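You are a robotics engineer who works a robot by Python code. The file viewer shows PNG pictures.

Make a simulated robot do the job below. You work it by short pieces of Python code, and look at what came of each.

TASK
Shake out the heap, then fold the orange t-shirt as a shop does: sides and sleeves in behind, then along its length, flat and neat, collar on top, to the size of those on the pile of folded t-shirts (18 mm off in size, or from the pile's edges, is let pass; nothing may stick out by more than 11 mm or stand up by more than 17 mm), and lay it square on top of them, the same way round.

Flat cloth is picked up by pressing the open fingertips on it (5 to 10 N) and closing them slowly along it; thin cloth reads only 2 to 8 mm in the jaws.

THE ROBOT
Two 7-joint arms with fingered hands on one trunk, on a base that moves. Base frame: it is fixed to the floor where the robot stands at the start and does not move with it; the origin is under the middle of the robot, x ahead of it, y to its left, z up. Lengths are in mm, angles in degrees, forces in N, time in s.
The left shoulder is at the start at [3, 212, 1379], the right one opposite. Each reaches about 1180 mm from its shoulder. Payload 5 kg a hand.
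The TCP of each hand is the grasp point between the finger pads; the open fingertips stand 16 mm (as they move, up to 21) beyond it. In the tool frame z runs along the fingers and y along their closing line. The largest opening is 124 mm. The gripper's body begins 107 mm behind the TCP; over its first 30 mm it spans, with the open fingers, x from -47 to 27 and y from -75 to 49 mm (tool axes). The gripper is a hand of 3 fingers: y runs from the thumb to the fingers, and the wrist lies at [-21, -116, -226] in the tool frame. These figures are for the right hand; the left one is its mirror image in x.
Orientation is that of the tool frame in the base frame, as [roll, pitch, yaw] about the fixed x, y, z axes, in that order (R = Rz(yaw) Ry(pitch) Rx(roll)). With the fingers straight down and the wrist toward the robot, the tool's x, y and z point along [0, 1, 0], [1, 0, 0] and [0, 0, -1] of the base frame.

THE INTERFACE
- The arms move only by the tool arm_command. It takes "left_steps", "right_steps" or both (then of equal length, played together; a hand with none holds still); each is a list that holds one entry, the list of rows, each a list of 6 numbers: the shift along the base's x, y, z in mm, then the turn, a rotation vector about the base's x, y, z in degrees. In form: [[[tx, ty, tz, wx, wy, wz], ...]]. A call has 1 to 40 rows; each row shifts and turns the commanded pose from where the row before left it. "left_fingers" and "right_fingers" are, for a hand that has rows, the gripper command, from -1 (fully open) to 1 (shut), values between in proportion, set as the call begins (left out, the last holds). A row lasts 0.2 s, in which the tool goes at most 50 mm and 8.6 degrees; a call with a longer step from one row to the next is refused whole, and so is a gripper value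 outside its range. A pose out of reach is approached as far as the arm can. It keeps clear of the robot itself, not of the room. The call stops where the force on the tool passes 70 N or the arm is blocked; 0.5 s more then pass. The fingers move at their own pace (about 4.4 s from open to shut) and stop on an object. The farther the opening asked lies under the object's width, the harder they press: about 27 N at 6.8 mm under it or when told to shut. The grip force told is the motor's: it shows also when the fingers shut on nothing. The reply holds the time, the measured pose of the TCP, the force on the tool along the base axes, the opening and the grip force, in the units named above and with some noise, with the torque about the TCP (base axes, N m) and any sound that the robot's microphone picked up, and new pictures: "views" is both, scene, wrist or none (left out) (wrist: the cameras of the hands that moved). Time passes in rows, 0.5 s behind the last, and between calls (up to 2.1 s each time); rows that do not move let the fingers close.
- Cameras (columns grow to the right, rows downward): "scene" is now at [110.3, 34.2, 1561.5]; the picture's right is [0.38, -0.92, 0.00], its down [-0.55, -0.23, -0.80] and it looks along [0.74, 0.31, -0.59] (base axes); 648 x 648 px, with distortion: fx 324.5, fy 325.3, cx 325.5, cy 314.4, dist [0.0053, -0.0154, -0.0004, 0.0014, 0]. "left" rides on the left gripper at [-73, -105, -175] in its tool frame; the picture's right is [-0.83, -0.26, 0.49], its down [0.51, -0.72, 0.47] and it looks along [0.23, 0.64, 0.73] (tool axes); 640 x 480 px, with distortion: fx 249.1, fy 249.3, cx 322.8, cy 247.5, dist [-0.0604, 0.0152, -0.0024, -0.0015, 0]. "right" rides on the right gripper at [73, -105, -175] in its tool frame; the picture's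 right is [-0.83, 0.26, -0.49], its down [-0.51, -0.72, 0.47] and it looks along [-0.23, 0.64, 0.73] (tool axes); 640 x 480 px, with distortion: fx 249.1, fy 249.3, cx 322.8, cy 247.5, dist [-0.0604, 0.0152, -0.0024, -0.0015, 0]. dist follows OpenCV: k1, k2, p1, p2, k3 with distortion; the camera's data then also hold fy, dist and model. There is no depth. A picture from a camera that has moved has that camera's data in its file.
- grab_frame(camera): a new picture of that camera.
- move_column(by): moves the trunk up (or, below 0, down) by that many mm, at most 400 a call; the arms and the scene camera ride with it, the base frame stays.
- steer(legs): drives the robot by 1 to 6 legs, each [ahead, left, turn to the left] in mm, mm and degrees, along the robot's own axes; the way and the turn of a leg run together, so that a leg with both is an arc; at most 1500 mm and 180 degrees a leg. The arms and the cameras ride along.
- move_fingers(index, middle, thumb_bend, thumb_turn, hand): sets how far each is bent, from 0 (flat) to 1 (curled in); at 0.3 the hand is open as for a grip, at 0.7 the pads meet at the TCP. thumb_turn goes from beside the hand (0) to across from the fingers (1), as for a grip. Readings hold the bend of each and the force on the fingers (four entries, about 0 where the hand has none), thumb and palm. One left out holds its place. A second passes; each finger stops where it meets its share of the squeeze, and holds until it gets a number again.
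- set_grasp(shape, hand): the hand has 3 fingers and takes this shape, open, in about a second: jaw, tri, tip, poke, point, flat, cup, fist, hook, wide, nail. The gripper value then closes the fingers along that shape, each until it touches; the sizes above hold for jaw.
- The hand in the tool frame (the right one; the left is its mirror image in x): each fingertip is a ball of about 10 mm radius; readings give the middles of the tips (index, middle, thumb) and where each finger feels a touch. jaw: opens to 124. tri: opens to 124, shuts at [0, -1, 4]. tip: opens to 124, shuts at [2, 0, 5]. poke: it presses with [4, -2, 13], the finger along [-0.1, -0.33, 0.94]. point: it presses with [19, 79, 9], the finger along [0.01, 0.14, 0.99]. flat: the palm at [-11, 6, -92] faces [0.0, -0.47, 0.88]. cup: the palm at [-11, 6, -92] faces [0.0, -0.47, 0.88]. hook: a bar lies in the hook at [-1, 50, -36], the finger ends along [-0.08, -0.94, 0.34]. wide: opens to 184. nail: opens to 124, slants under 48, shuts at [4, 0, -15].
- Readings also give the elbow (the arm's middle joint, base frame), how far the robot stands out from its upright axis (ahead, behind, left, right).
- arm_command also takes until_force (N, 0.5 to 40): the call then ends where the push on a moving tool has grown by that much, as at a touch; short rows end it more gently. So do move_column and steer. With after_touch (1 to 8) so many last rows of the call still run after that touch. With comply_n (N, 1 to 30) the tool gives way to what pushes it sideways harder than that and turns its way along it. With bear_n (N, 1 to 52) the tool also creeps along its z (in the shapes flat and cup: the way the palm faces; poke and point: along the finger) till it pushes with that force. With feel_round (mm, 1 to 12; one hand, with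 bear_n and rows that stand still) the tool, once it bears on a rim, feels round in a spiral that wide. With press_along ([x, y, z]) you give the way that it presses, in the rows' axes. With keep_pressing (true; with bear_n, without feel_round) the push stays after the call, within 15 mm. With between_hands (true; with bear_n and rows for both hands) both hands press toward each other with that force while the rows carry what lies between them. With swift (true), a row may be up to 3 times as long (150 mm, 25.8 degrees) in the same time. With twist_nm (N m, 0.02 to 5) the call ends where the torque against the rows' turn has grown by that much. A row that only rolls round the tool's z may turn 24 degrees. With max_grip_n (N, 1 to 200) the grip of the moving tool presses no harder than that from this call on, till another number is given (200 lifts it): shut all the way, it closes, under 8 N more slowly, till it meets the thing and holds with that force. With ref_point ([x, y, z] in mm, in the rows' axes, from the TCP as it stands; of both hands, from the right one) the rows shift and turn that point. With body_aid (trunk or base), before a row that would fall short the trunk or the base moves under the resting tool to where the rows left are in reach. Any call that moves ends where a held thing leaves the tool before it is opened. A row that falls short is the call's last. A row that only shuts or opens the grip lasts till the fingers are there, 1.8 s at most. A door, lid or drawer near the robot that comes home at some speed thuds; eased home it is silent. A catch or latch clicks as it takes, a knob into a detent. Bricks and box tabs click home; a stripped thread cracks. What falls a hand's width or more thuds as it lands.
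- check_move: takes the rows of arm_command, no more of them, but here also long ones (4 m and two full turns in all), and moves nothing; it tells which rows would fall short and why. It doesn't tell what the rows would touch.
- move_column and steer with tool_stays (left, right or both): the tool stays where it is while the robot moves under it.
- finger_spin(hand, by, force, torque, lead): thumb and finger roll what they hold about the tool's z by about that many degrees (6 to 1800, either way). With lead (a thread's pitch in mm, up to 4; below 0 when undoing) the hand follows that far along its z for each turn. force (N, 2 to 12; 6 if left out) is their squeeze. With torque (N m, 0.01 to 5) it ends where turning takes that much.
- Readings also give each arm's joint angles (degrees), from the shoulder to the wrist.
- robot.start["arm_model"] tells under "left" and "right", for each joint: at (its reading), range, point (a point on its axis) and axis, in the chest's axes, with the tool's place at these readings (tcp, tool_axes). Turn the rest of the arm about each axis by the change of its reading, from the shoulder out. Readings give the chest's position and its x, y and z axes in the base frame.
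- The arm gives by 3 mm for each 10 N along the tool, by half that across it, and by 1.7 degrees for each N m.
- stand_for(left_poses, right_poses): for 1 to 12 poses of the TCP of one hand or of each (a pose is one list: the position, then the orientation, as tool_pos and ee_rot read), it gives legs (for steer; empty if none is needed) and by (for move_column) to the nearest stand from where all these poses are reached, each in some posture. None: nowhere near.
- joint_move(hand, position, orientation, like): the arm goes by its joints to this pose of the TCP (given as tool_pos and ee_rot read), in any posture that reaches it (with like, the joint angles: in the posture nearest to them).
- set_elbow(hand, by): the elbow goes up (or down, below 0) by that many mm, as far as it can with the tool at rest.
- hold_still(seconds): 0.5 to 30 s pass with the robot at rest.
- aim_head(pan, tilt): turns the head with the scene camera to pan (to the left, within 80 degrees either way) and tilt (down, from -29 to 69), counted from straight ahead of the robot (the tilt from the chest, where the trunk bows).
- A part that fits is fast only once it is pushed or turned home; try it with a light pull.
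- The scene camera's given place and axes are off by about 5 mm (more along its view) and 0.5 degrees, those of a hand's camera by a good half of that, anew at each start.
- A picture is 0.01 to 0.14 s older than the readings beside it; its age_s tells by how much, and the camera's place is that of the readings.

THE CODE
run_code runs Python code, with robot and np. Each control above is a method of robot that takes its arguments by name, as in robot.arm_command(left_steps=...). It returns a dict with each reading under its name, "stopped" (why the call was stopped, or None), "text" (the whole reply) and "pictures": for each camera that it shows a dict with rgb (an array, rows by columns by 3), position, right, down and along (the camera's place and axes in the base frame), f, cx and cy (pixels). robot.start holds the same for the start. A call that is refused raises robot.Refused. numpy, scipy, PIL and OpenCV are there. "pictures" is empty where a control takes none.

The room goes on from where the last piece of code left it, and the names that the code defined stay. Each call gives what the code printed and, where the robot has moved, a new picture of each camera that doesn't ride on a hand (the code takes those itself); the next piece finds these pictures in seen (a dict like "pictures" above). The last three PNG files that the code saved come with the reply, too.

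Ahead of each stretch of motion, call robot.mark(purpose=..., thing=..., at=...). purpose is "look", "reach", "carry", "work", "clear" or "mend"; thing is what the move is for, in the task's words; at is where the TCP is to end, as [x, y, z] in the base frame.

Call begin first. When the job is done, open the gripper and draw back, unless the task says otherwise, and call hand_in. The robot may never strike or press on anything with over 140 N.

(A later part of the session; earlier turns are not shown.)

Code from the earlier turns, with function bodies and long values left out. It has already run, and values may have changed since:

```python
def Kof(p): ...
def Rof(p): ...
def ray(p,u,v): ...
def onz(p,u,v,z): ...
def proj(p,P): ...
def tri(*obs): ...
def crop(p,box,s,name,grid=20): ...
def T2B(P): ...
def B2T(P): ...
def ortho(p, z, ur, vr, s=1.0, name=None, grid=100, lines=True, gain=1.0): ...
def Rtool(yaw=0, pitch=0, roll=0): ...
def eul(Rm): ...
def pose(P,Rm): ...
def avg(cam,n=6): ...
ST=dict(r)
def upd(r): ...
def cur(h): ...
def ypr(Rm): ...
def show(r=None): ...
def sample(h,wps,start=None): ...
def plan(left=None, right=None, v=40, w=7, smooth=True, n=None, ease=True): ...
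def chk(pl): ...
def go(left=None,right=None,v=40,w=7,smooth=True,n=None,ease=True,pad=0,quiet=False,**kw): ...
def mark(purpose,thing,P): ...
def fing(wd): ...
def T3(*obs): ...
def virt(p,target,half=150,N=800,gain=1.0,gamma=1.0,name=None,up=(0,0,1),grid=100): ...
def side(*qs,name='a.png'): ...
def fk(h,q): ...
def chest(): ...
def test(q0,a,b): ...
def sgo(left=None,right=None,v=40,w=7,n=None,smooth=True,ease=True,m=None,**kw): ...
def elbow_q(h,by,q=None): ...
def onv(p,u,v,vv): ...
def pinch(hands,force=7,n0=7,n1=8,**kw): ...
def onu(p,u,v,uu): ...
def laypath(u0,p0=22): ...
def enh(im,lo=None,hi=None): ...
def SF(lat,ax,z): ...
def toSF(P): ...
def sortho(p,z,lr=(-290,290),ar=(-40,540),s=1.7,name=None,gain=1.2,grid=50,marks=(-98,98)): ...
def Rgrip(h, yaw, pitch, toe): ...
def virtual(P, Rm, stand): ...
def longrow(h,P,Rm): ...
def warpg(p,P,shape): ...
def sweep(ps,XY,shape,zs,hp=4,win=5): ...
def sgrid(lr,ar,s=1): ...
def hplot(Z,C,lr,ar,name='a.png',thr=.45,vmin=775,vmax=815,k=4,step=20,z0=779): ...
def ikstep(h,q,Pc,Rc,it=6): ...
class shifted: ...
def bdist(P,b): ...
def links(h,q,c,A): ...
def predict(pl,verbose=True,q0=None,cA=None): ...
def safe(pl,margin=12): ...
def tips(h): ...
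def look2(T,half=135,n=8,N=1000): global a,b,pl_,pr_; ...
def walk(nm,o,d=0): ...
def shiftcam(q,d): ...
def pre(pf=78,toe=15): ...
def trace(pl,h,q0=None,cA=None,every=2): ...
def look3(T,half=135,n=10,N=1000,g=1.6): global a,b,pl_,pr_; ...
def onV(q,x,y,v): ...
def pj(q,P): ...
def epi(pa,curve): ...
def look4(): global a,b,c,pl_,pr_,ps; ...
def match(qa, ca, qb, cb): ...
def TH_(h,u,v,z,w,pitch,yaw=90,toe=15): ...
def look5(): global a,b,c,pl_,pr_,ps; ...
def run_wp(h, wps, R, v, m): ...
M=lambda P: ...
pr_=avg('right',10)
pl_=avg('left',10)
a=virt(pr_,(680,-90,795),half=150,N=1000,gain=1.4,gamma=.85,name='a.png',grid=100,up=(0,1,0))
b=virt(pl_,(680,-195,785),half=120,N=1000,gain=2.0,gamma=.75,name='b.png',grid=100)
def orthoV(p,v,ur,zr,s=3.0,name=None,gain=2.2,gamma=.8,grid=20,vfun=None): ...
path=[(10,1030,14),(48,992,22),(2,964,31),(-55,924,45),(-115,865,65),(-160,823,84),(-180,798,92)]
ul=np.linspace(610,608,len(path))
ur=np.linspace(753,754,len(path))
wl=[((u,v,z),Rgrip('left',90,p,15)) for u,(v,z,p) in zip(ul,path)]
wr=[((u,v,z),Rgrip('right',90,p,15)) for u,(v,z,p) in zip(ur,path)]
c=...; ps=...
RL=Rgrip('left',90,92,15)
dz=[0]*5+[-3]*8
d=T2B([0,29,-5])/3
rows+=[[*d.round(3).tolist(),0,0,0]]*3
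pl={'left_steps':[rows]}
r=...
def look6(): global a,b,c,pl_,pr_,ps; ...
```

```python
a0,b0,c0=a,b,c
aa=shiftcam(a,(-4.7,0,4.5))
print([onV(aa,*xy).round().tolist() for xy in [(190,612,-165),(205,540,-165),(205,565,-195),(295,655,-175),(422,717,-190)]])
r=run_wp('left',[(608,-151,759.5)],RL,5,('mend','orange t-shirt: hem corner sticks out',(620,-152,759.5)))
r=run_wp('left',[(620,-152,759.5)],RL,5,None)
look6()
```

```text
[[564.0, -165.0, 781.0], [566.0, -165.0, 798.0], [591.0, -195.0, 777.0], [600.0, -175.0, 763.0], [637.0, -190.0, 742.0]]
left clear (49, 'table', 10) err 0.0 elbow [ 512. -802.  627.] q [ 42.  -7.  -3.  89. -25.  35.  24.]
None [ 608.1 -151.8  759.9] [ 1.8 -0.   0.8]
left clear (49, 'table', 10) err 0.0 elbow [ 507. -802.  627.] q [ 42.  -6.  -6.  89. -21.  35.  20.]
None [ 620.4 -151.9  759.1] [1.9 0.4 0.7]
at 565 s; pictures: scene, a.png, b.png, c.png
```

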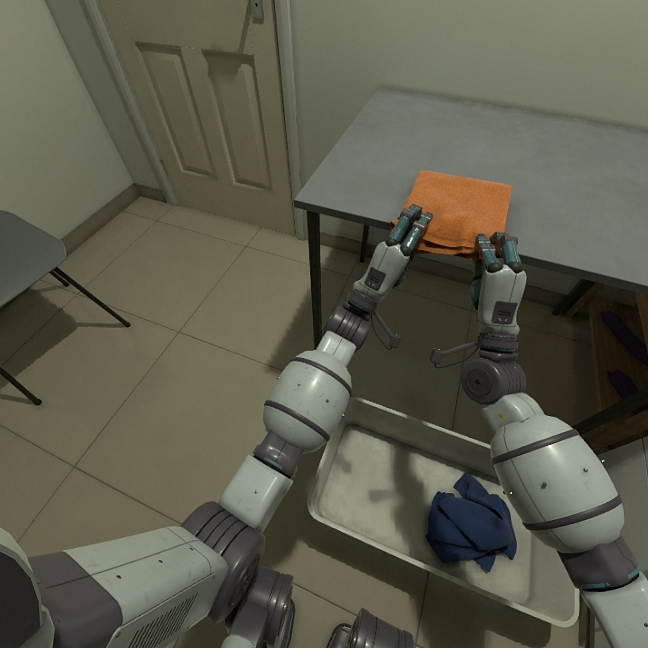

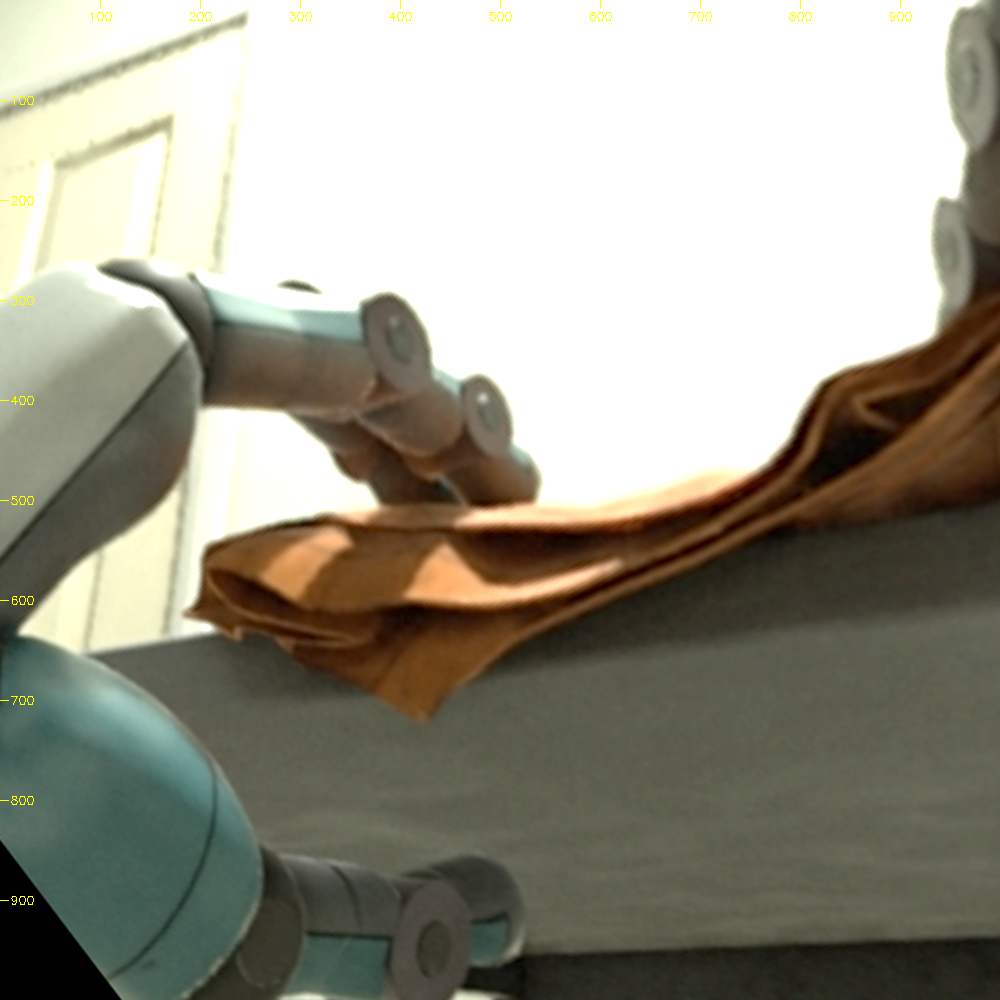

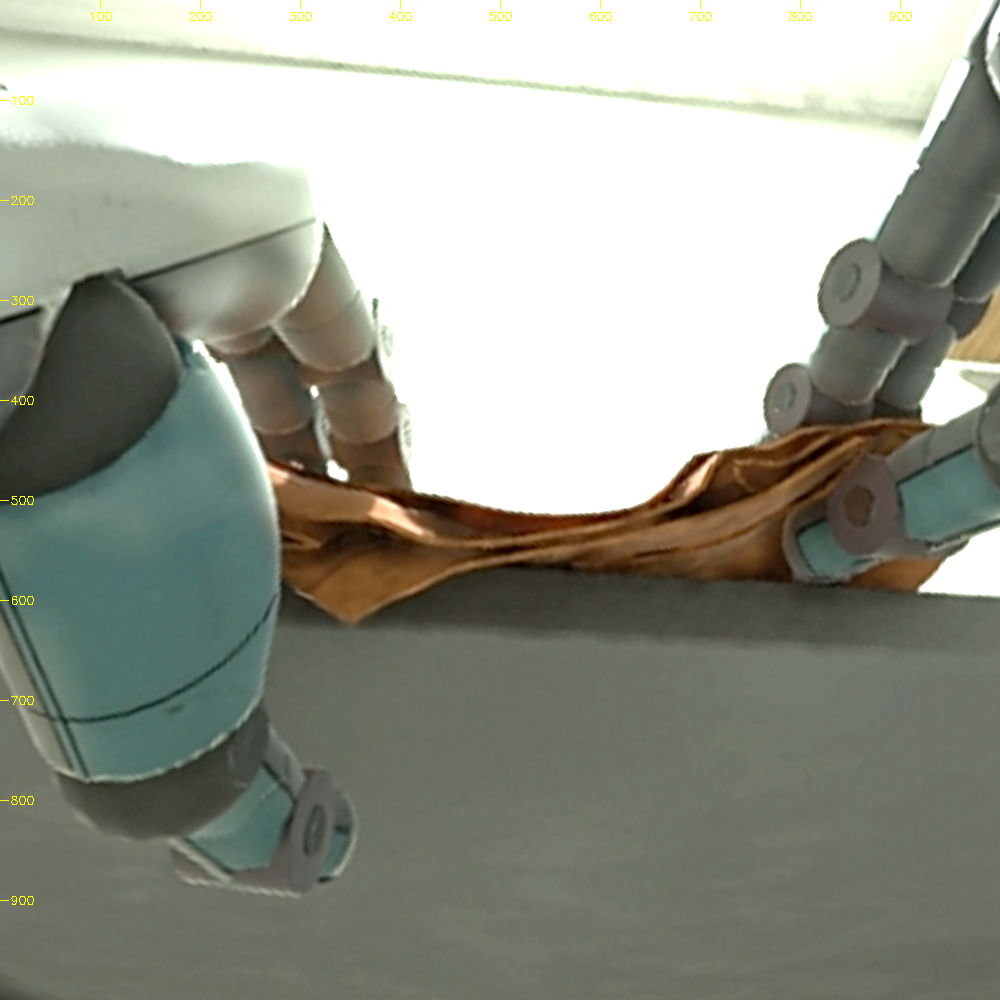

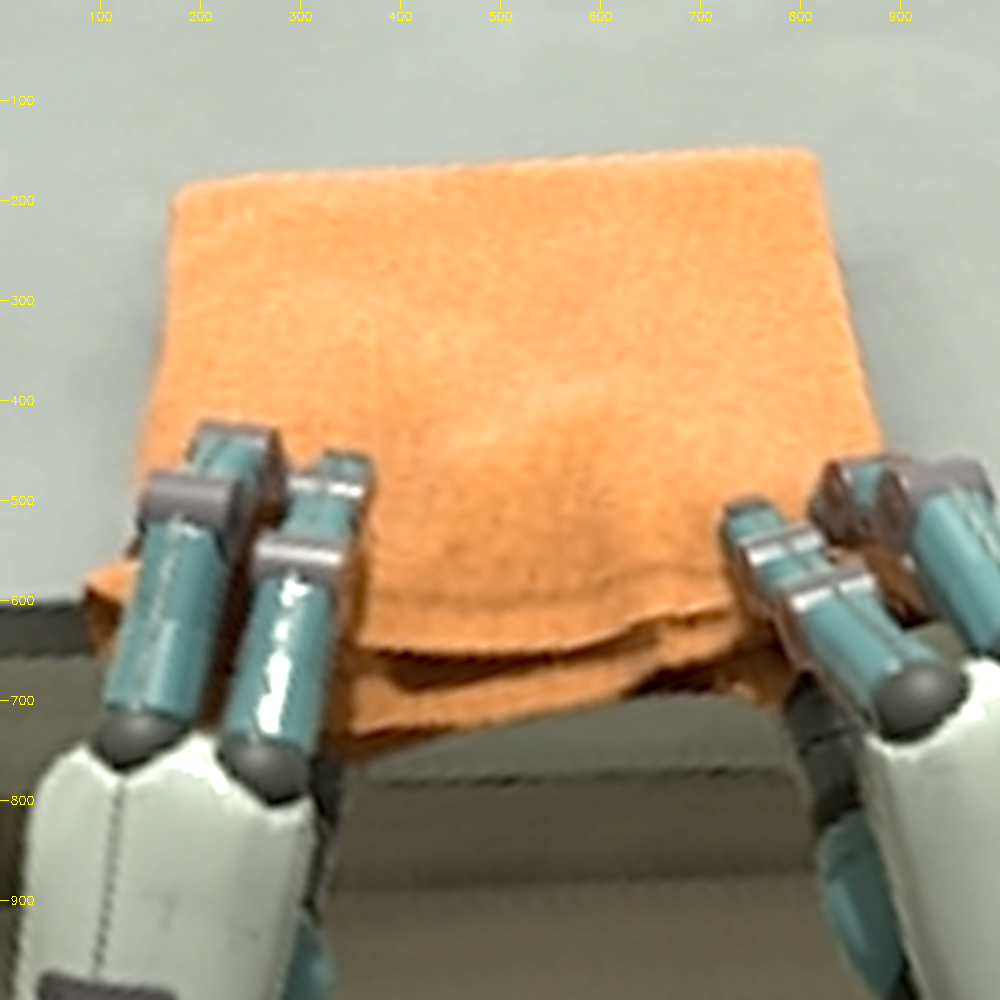

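```python
a0,b0,c0=a,b,c
r=run_wp('left',[(613,-152,763),(607,-152,761),(607,-152,755.5)],RL,6,('mend','orange t-shirt: hem corner sticks out',(619,-153,755.5)))
r=run_wp('left',[(619,-153,755.5)],RL,4,None)
look6()
```

```text
left clear (50, 'table', 10) err 0.0 elbow [ 486. -801.  624.] q [ 42.  -3.  -7.  89. -17.  35.  17.]
None [ 606.5 -152.1  755.4] [1.8 0.4 0.6]
left clear (51, 'table', 10) err 0.0 elbow [ 478. -800.  624.] q [ 42.  -2. -10.  89. -11.  34.  13.]
None [ 618.8 -153.1  756. ] [ 1.8 -0.   0.7]
at 568 s; pictures: scene, a.png, b.png, c.png
```

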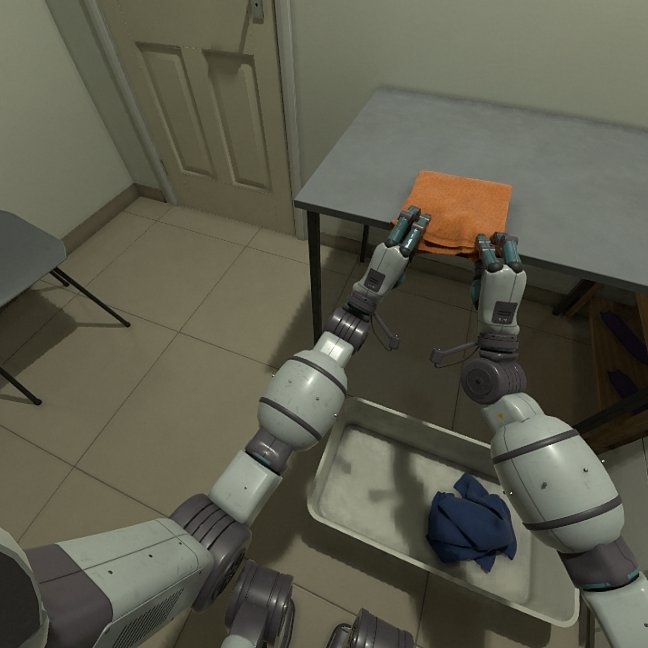

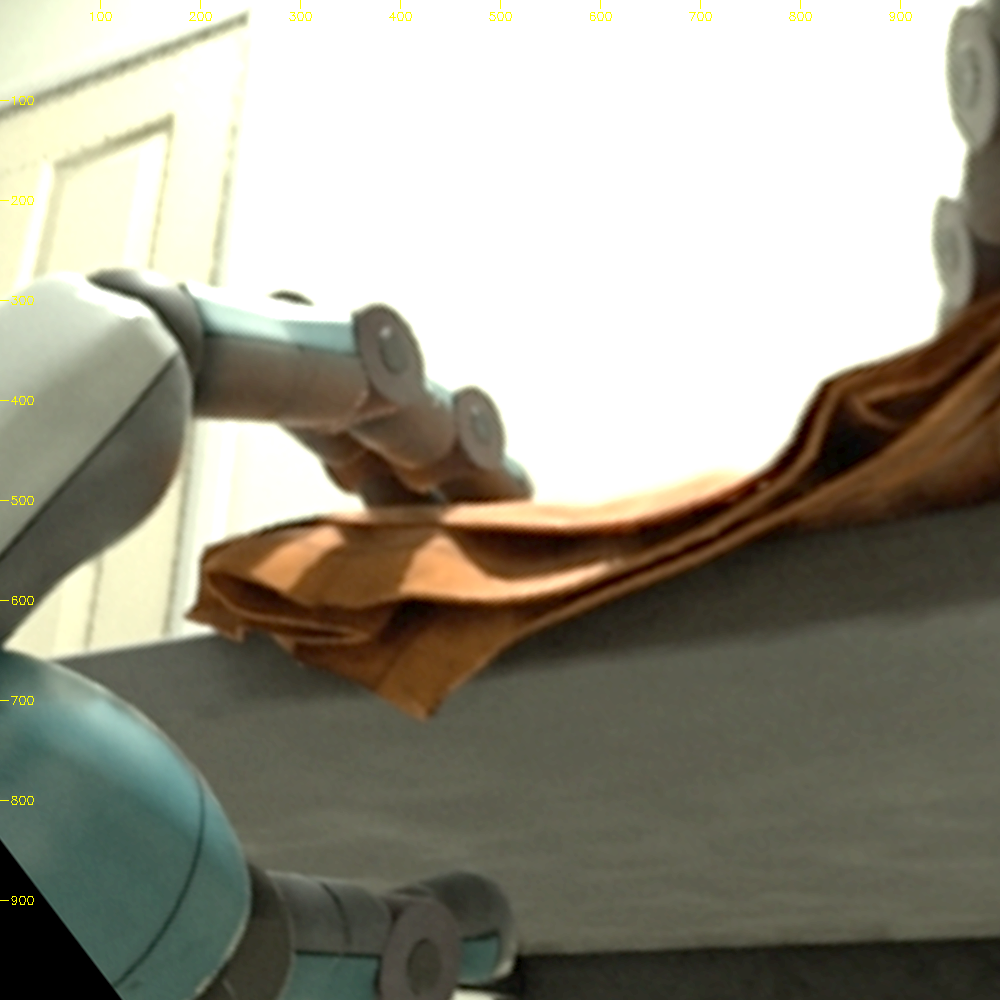

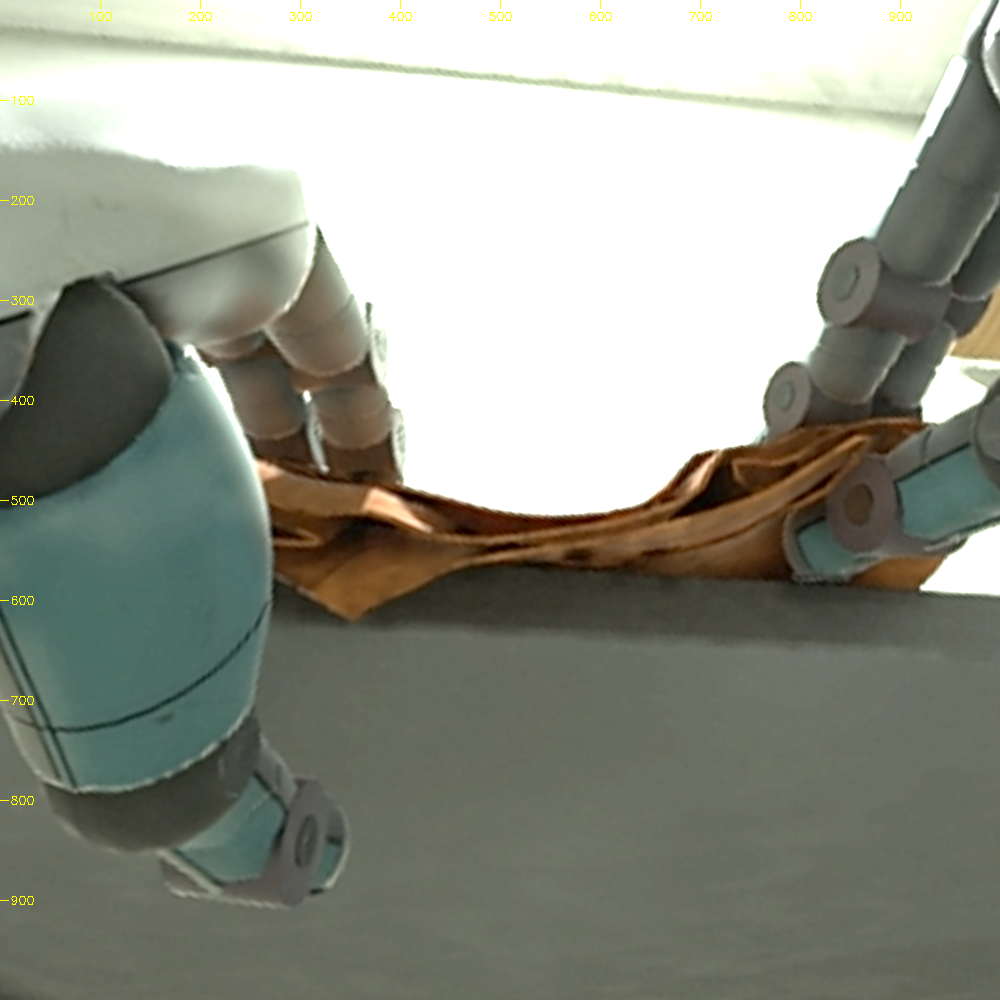

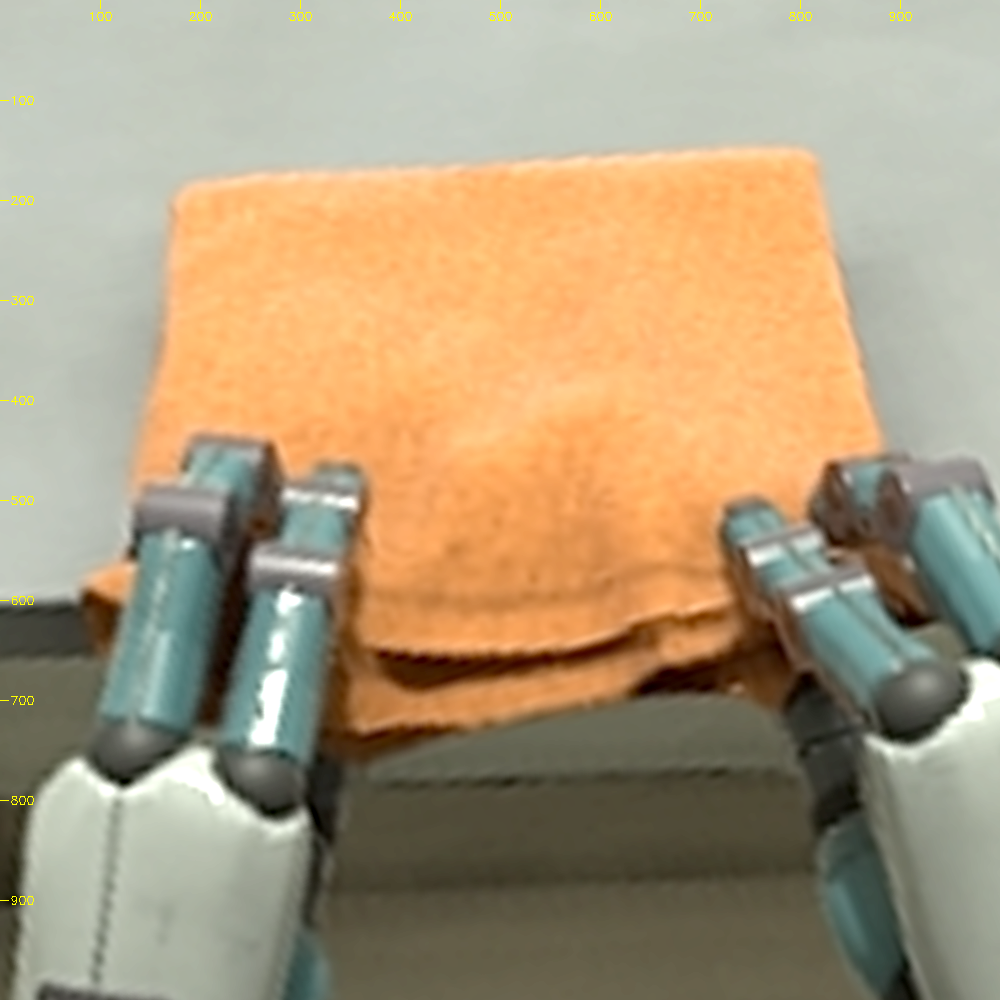

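```python
r=run_wp('left',[(613,-153,758),(606,-153,756)],RL,6,('mend','orange t-shirt: hem corner sticks out',(618,-153,748)))
r=robot.arm_command(left_steps=[[[0,0,-1.2,0,0,0]]*10],until_force=1.0);upd(r)
print(r['stopped'],cur('left')[0].round(1),B2T(np.array(ST['left_contact_force'])).round(1),ST['left_finger forces'],tips('left'))
look6()
```

```text
left clear (51, 'table', 10) err 0.0 elbow [ 457. -799.  624.] q [ 43.   0. -11.  89.  -7.  34.  10.]
None [ 606.  -152.5  755.9] [2.1 0.3 0.9]
stopped in row 6 (left hand): the force on the tool changed by as much as was asked; the commanded pose now lies on the row's line, as far along as the tool got [ 606.1 -152.9  751.1] [1.9 0.  1.5] [0.0, 0.1, 0.1, 0.1, 0.0, 0.1] [[ 615.9 -150.5  797.3]
 [ 594.1 -146.4  797.8]
 [ 606.9 -148.2  704.5]]
at 572 s; pictures: scene, a.png, b.png, c.png
```

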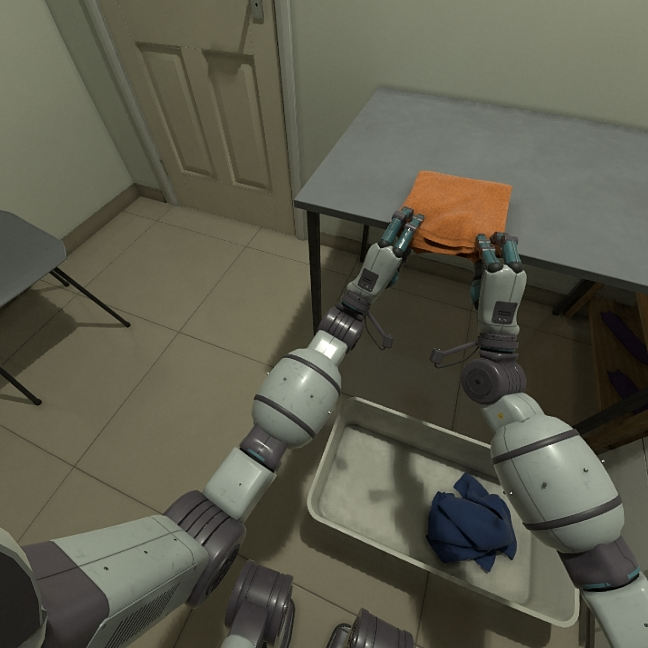

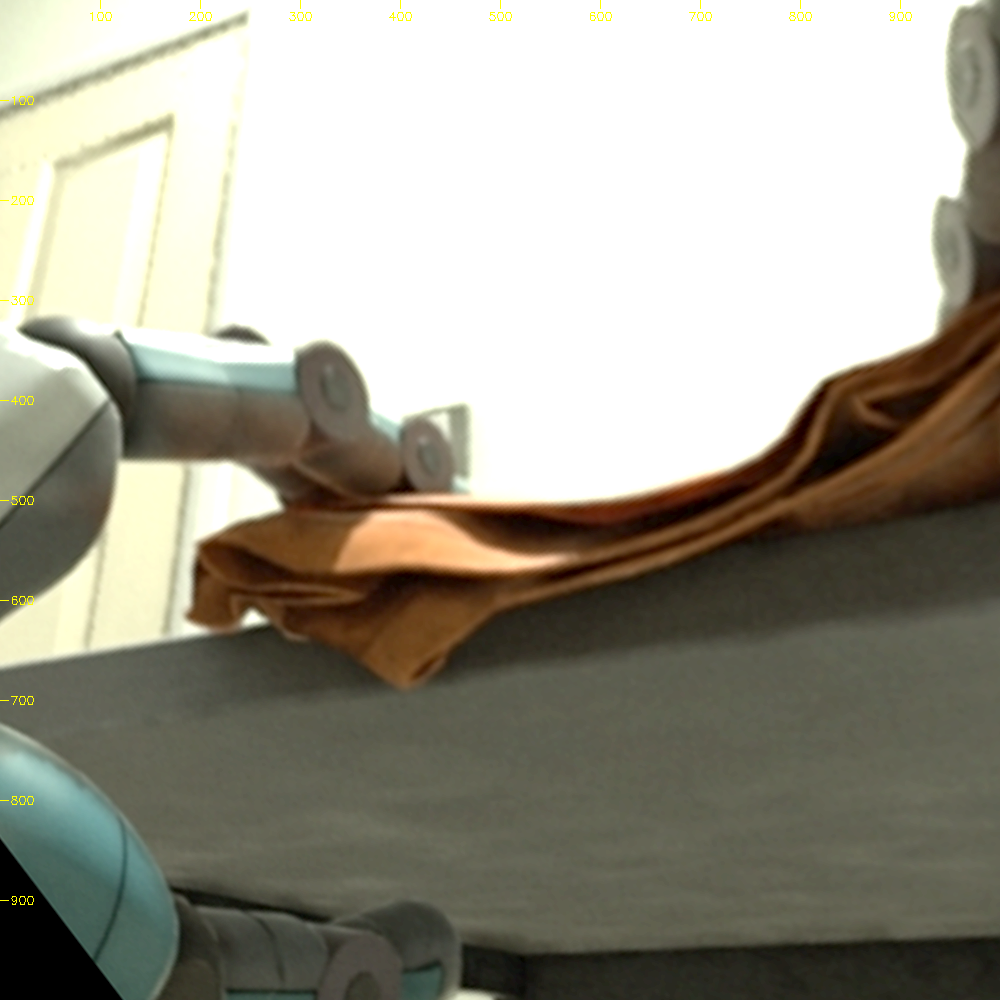

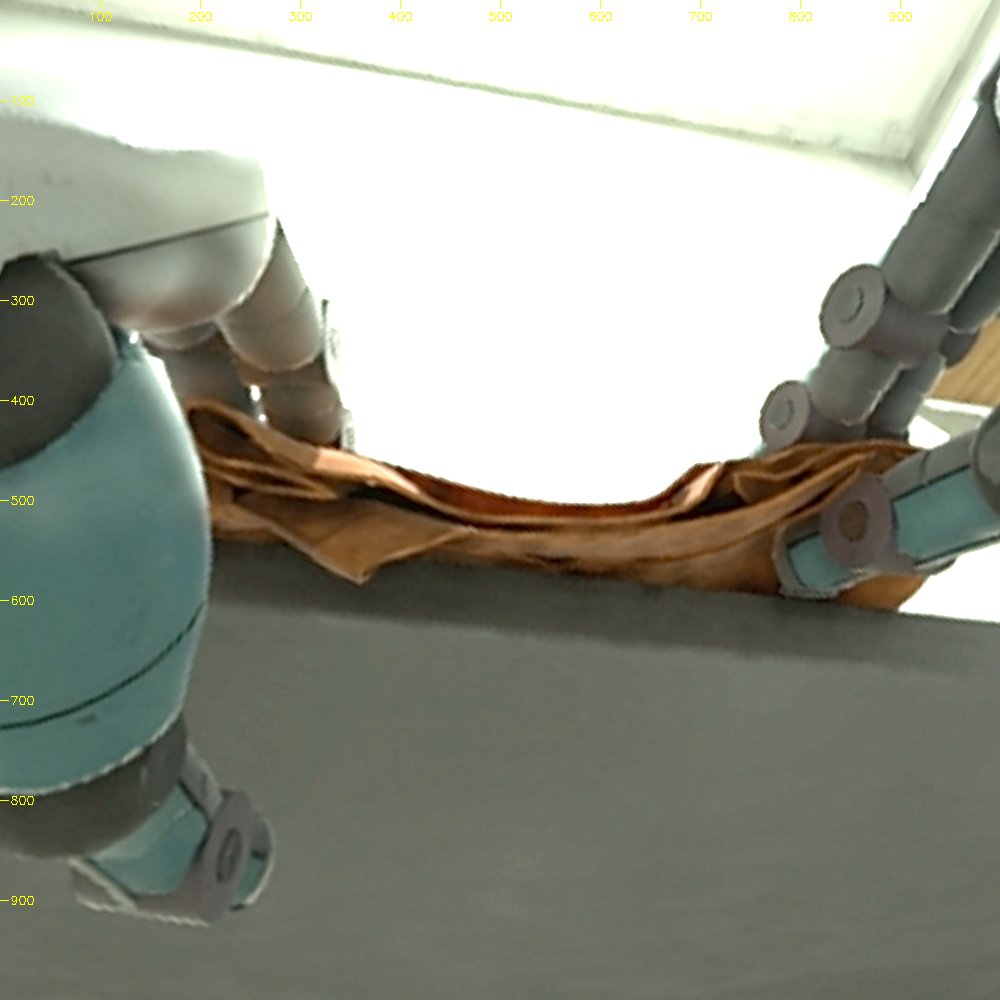

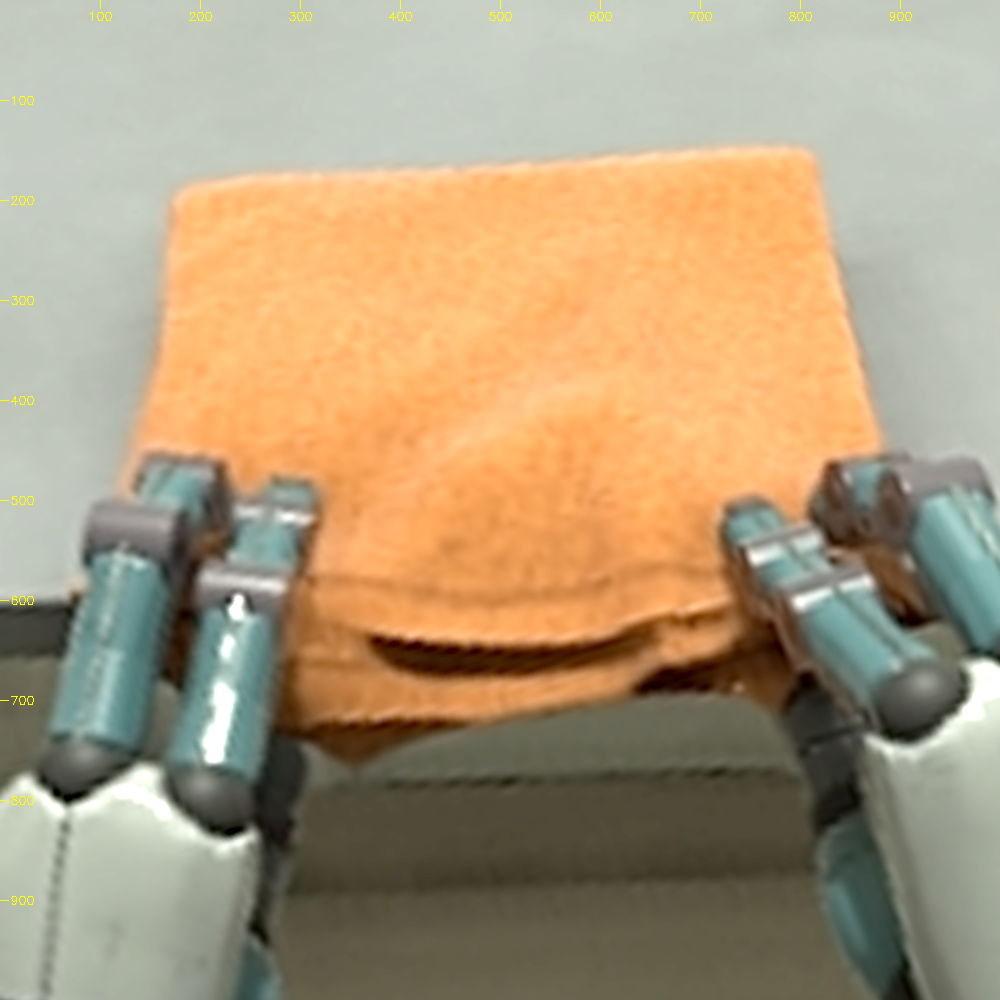

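```python
a0,b0,c0=a,b,c
P=cur('left')[0]
r=run_wp('left',[(P[0]+14,P[1]-0.5,P[2])],RL,4,('mend','orange t-shirt: hem corner sticks out',(P[0]+14,P[1],P[2])))
look6()
```

```text
left clear (51, 'table', 10) err 0.0 elbow [ 467. -798.  624.] q [ 43.  -1. -11.  88.  -8.  34.  10.]
None [ 619.8 -153.2  751. ] [1.2 0.6 1.4]
at 574 s; pictures: scene, a.png, b.png, c.png
```

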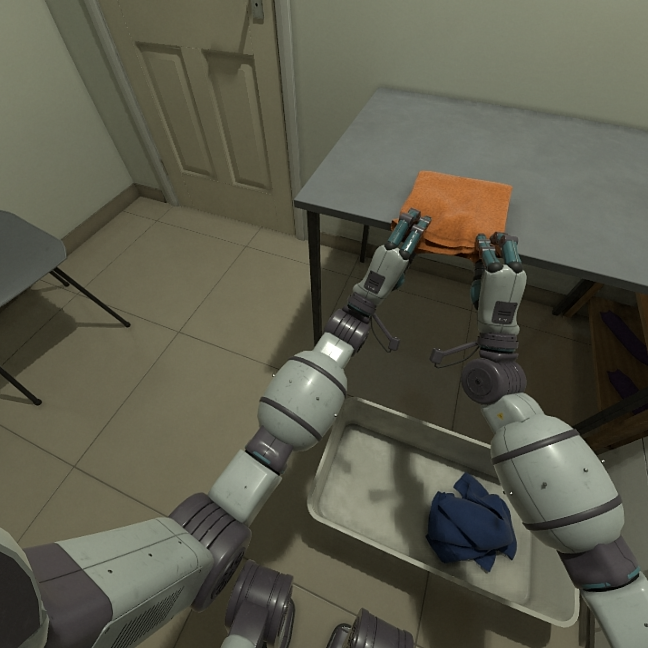

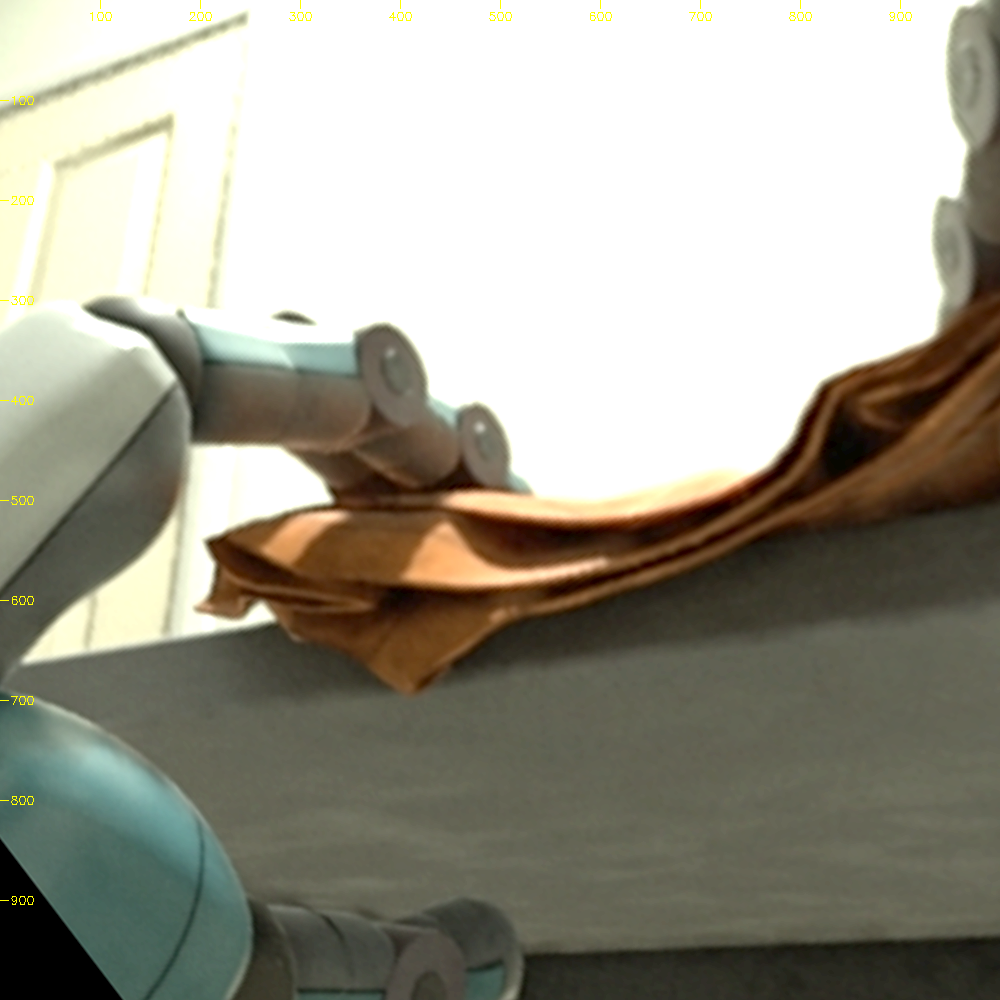

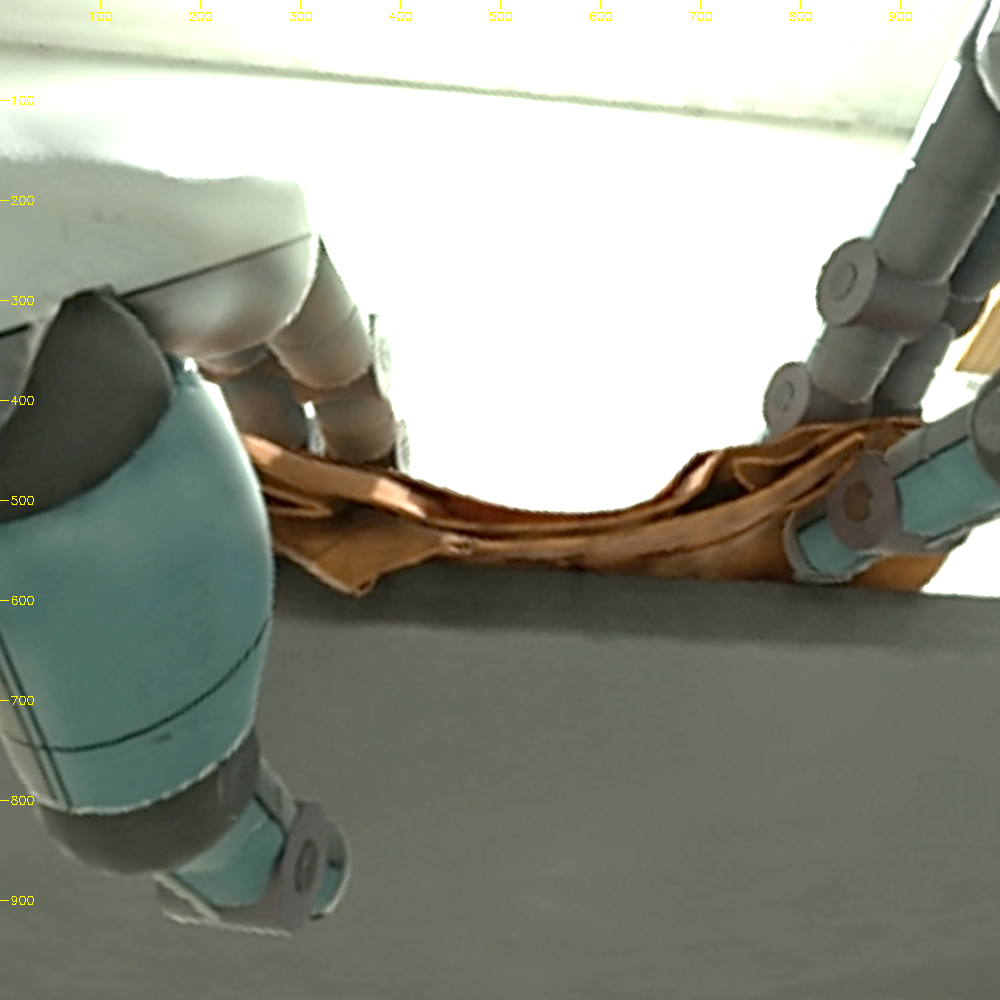

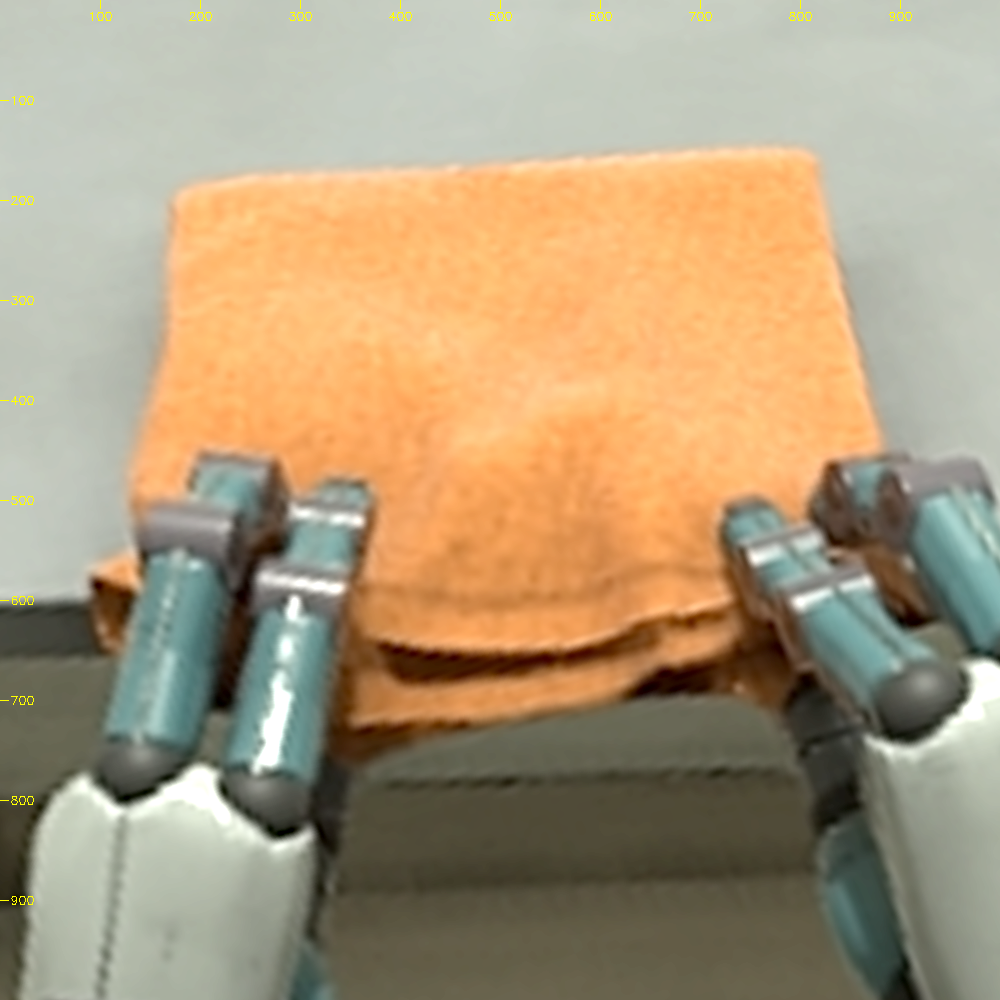

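```python
a1,b1,c1=a,b,c
P=cur('left')[0]
r=run_wp('left',[(P[0],P[1],P[2]-2)],RL,2,('mend','orange t-shirt: hem corner sticks out',(P[0]+12,P[1],P[2]-2)))
r=run_wp('left',[(P[0]+12,P[1],P[2]-2)],RL,6,None)
look6()
```

```text
left clear (52, 'table', 10) err 0.0 elbow [ 467. -798.  624.] q [ 43.  -1. -11.  88.  -7.  34.  10.]
None [ 619.7 -153.3  749.4] [1.6 0.7 2.2]
left clear (53, 'table', 10) err 0.0 elbow [ 475. -798.  624.] q [ 43.  -2. -12.  88.  -8.  34.   9.]
None [ 631.9 -153.7  749. ] [0.7 0.1 2.4]
at 576 s; pictures: scene, a.png, b.png, c.png
```

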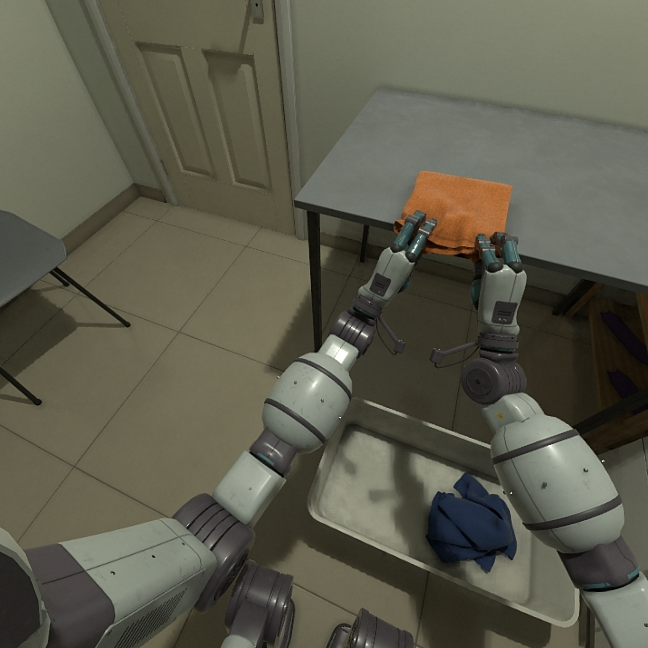

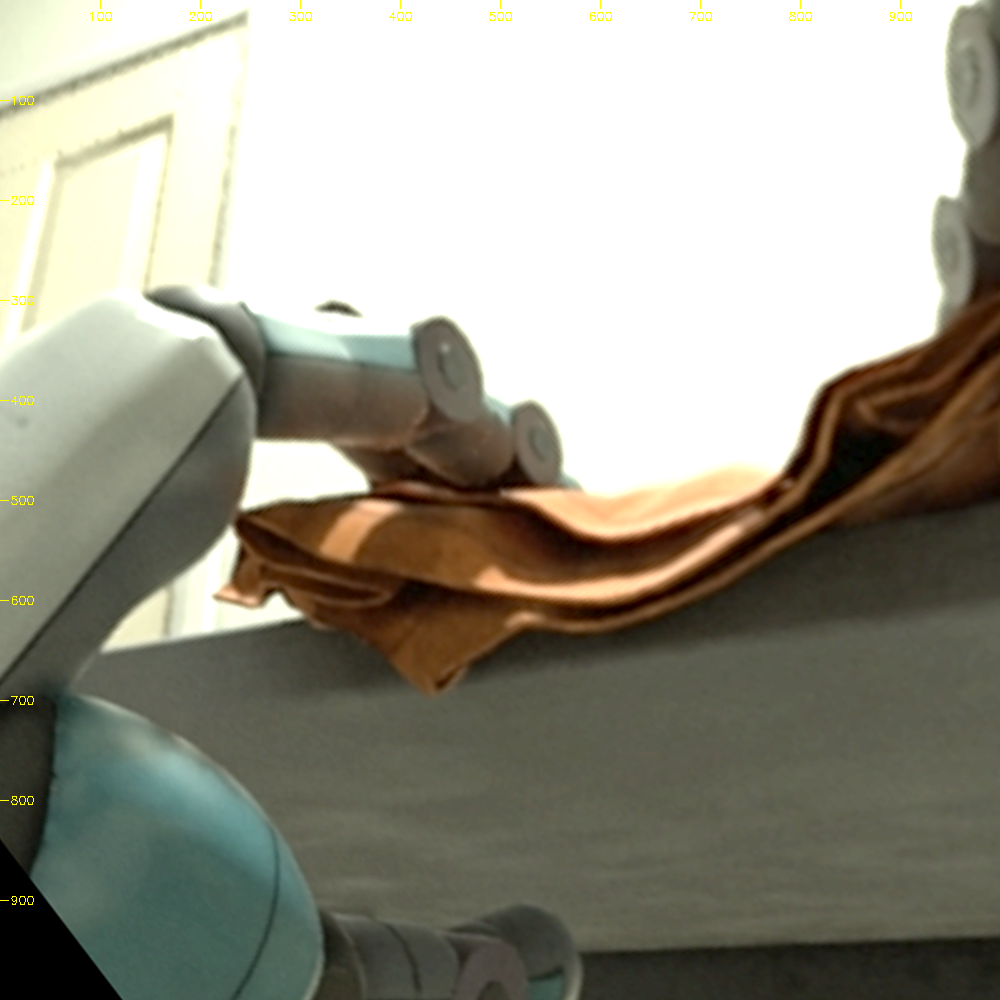

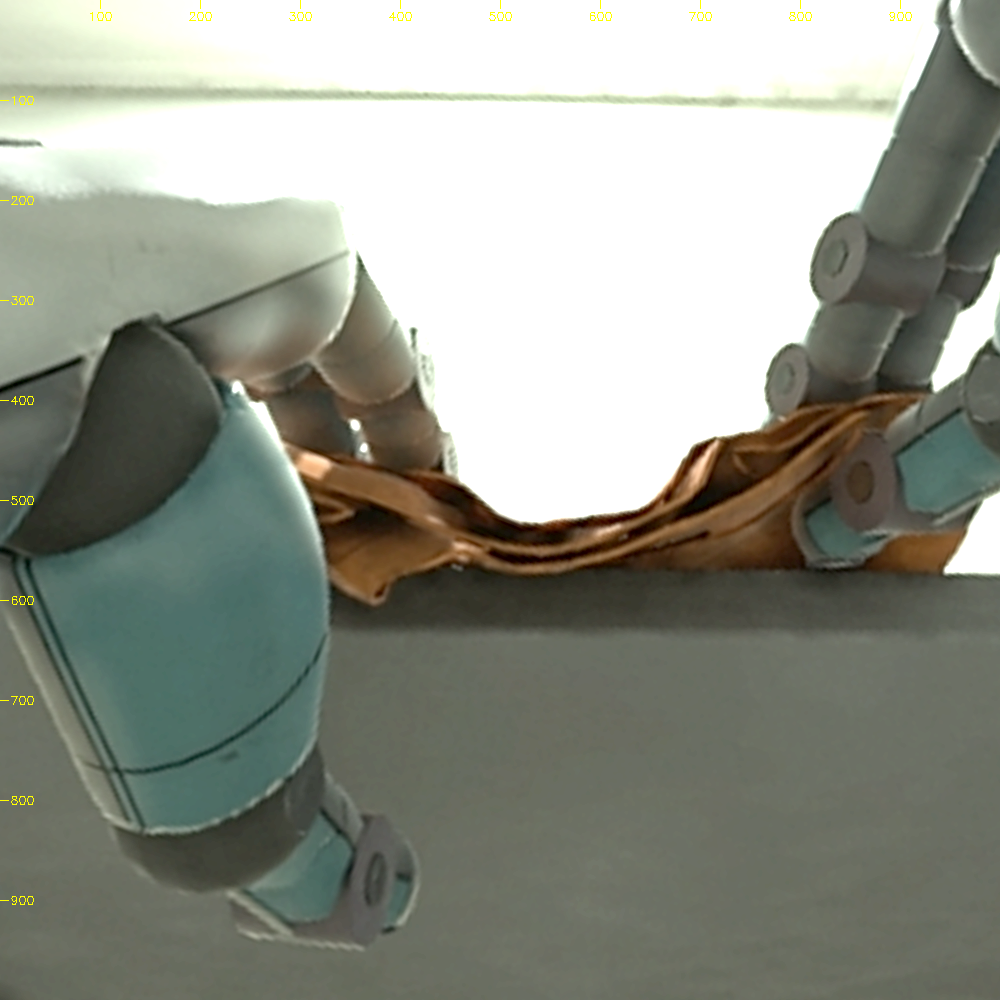

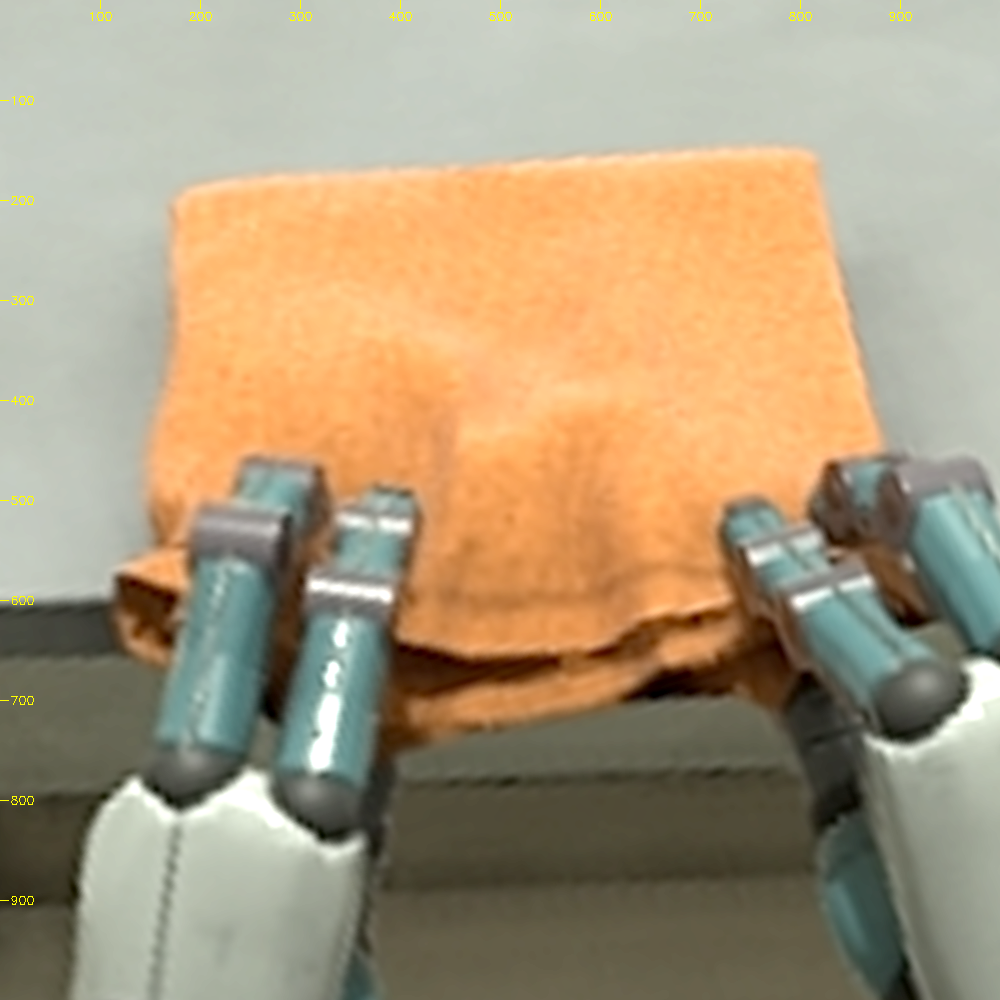

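```python
P=cur('left')[0]
r=run_wp('left',[(P[0],P[1]-2,P[2]+17)],RL,7,('mend','orange t-shirt: hem corner sticks out',(P[0],P[1]-2,P[2]+17)))
pr_=avg('right',24);ps=avg('scene',40)
a=virt(pr_,(595,-178,782),half=45,N=900,gain=2.8,gamma=.75,name='a.png',grid=100)
c=virt(ps,(595,-165,785),half=55,N=900,gain=2.0,gamma=.8,name='c.png',grid=100)
```

```text
left clear (52, 'table', 10) err 0.0 elbow [ 472. -798.  624.] q [ 43.  -1. -12.  90.  -7.  32.   8.]
None [ 632.5 -155.   766. ] [1.8 0.3 0.6]
at 578 s; pictures: scene, a.png, c.png
```

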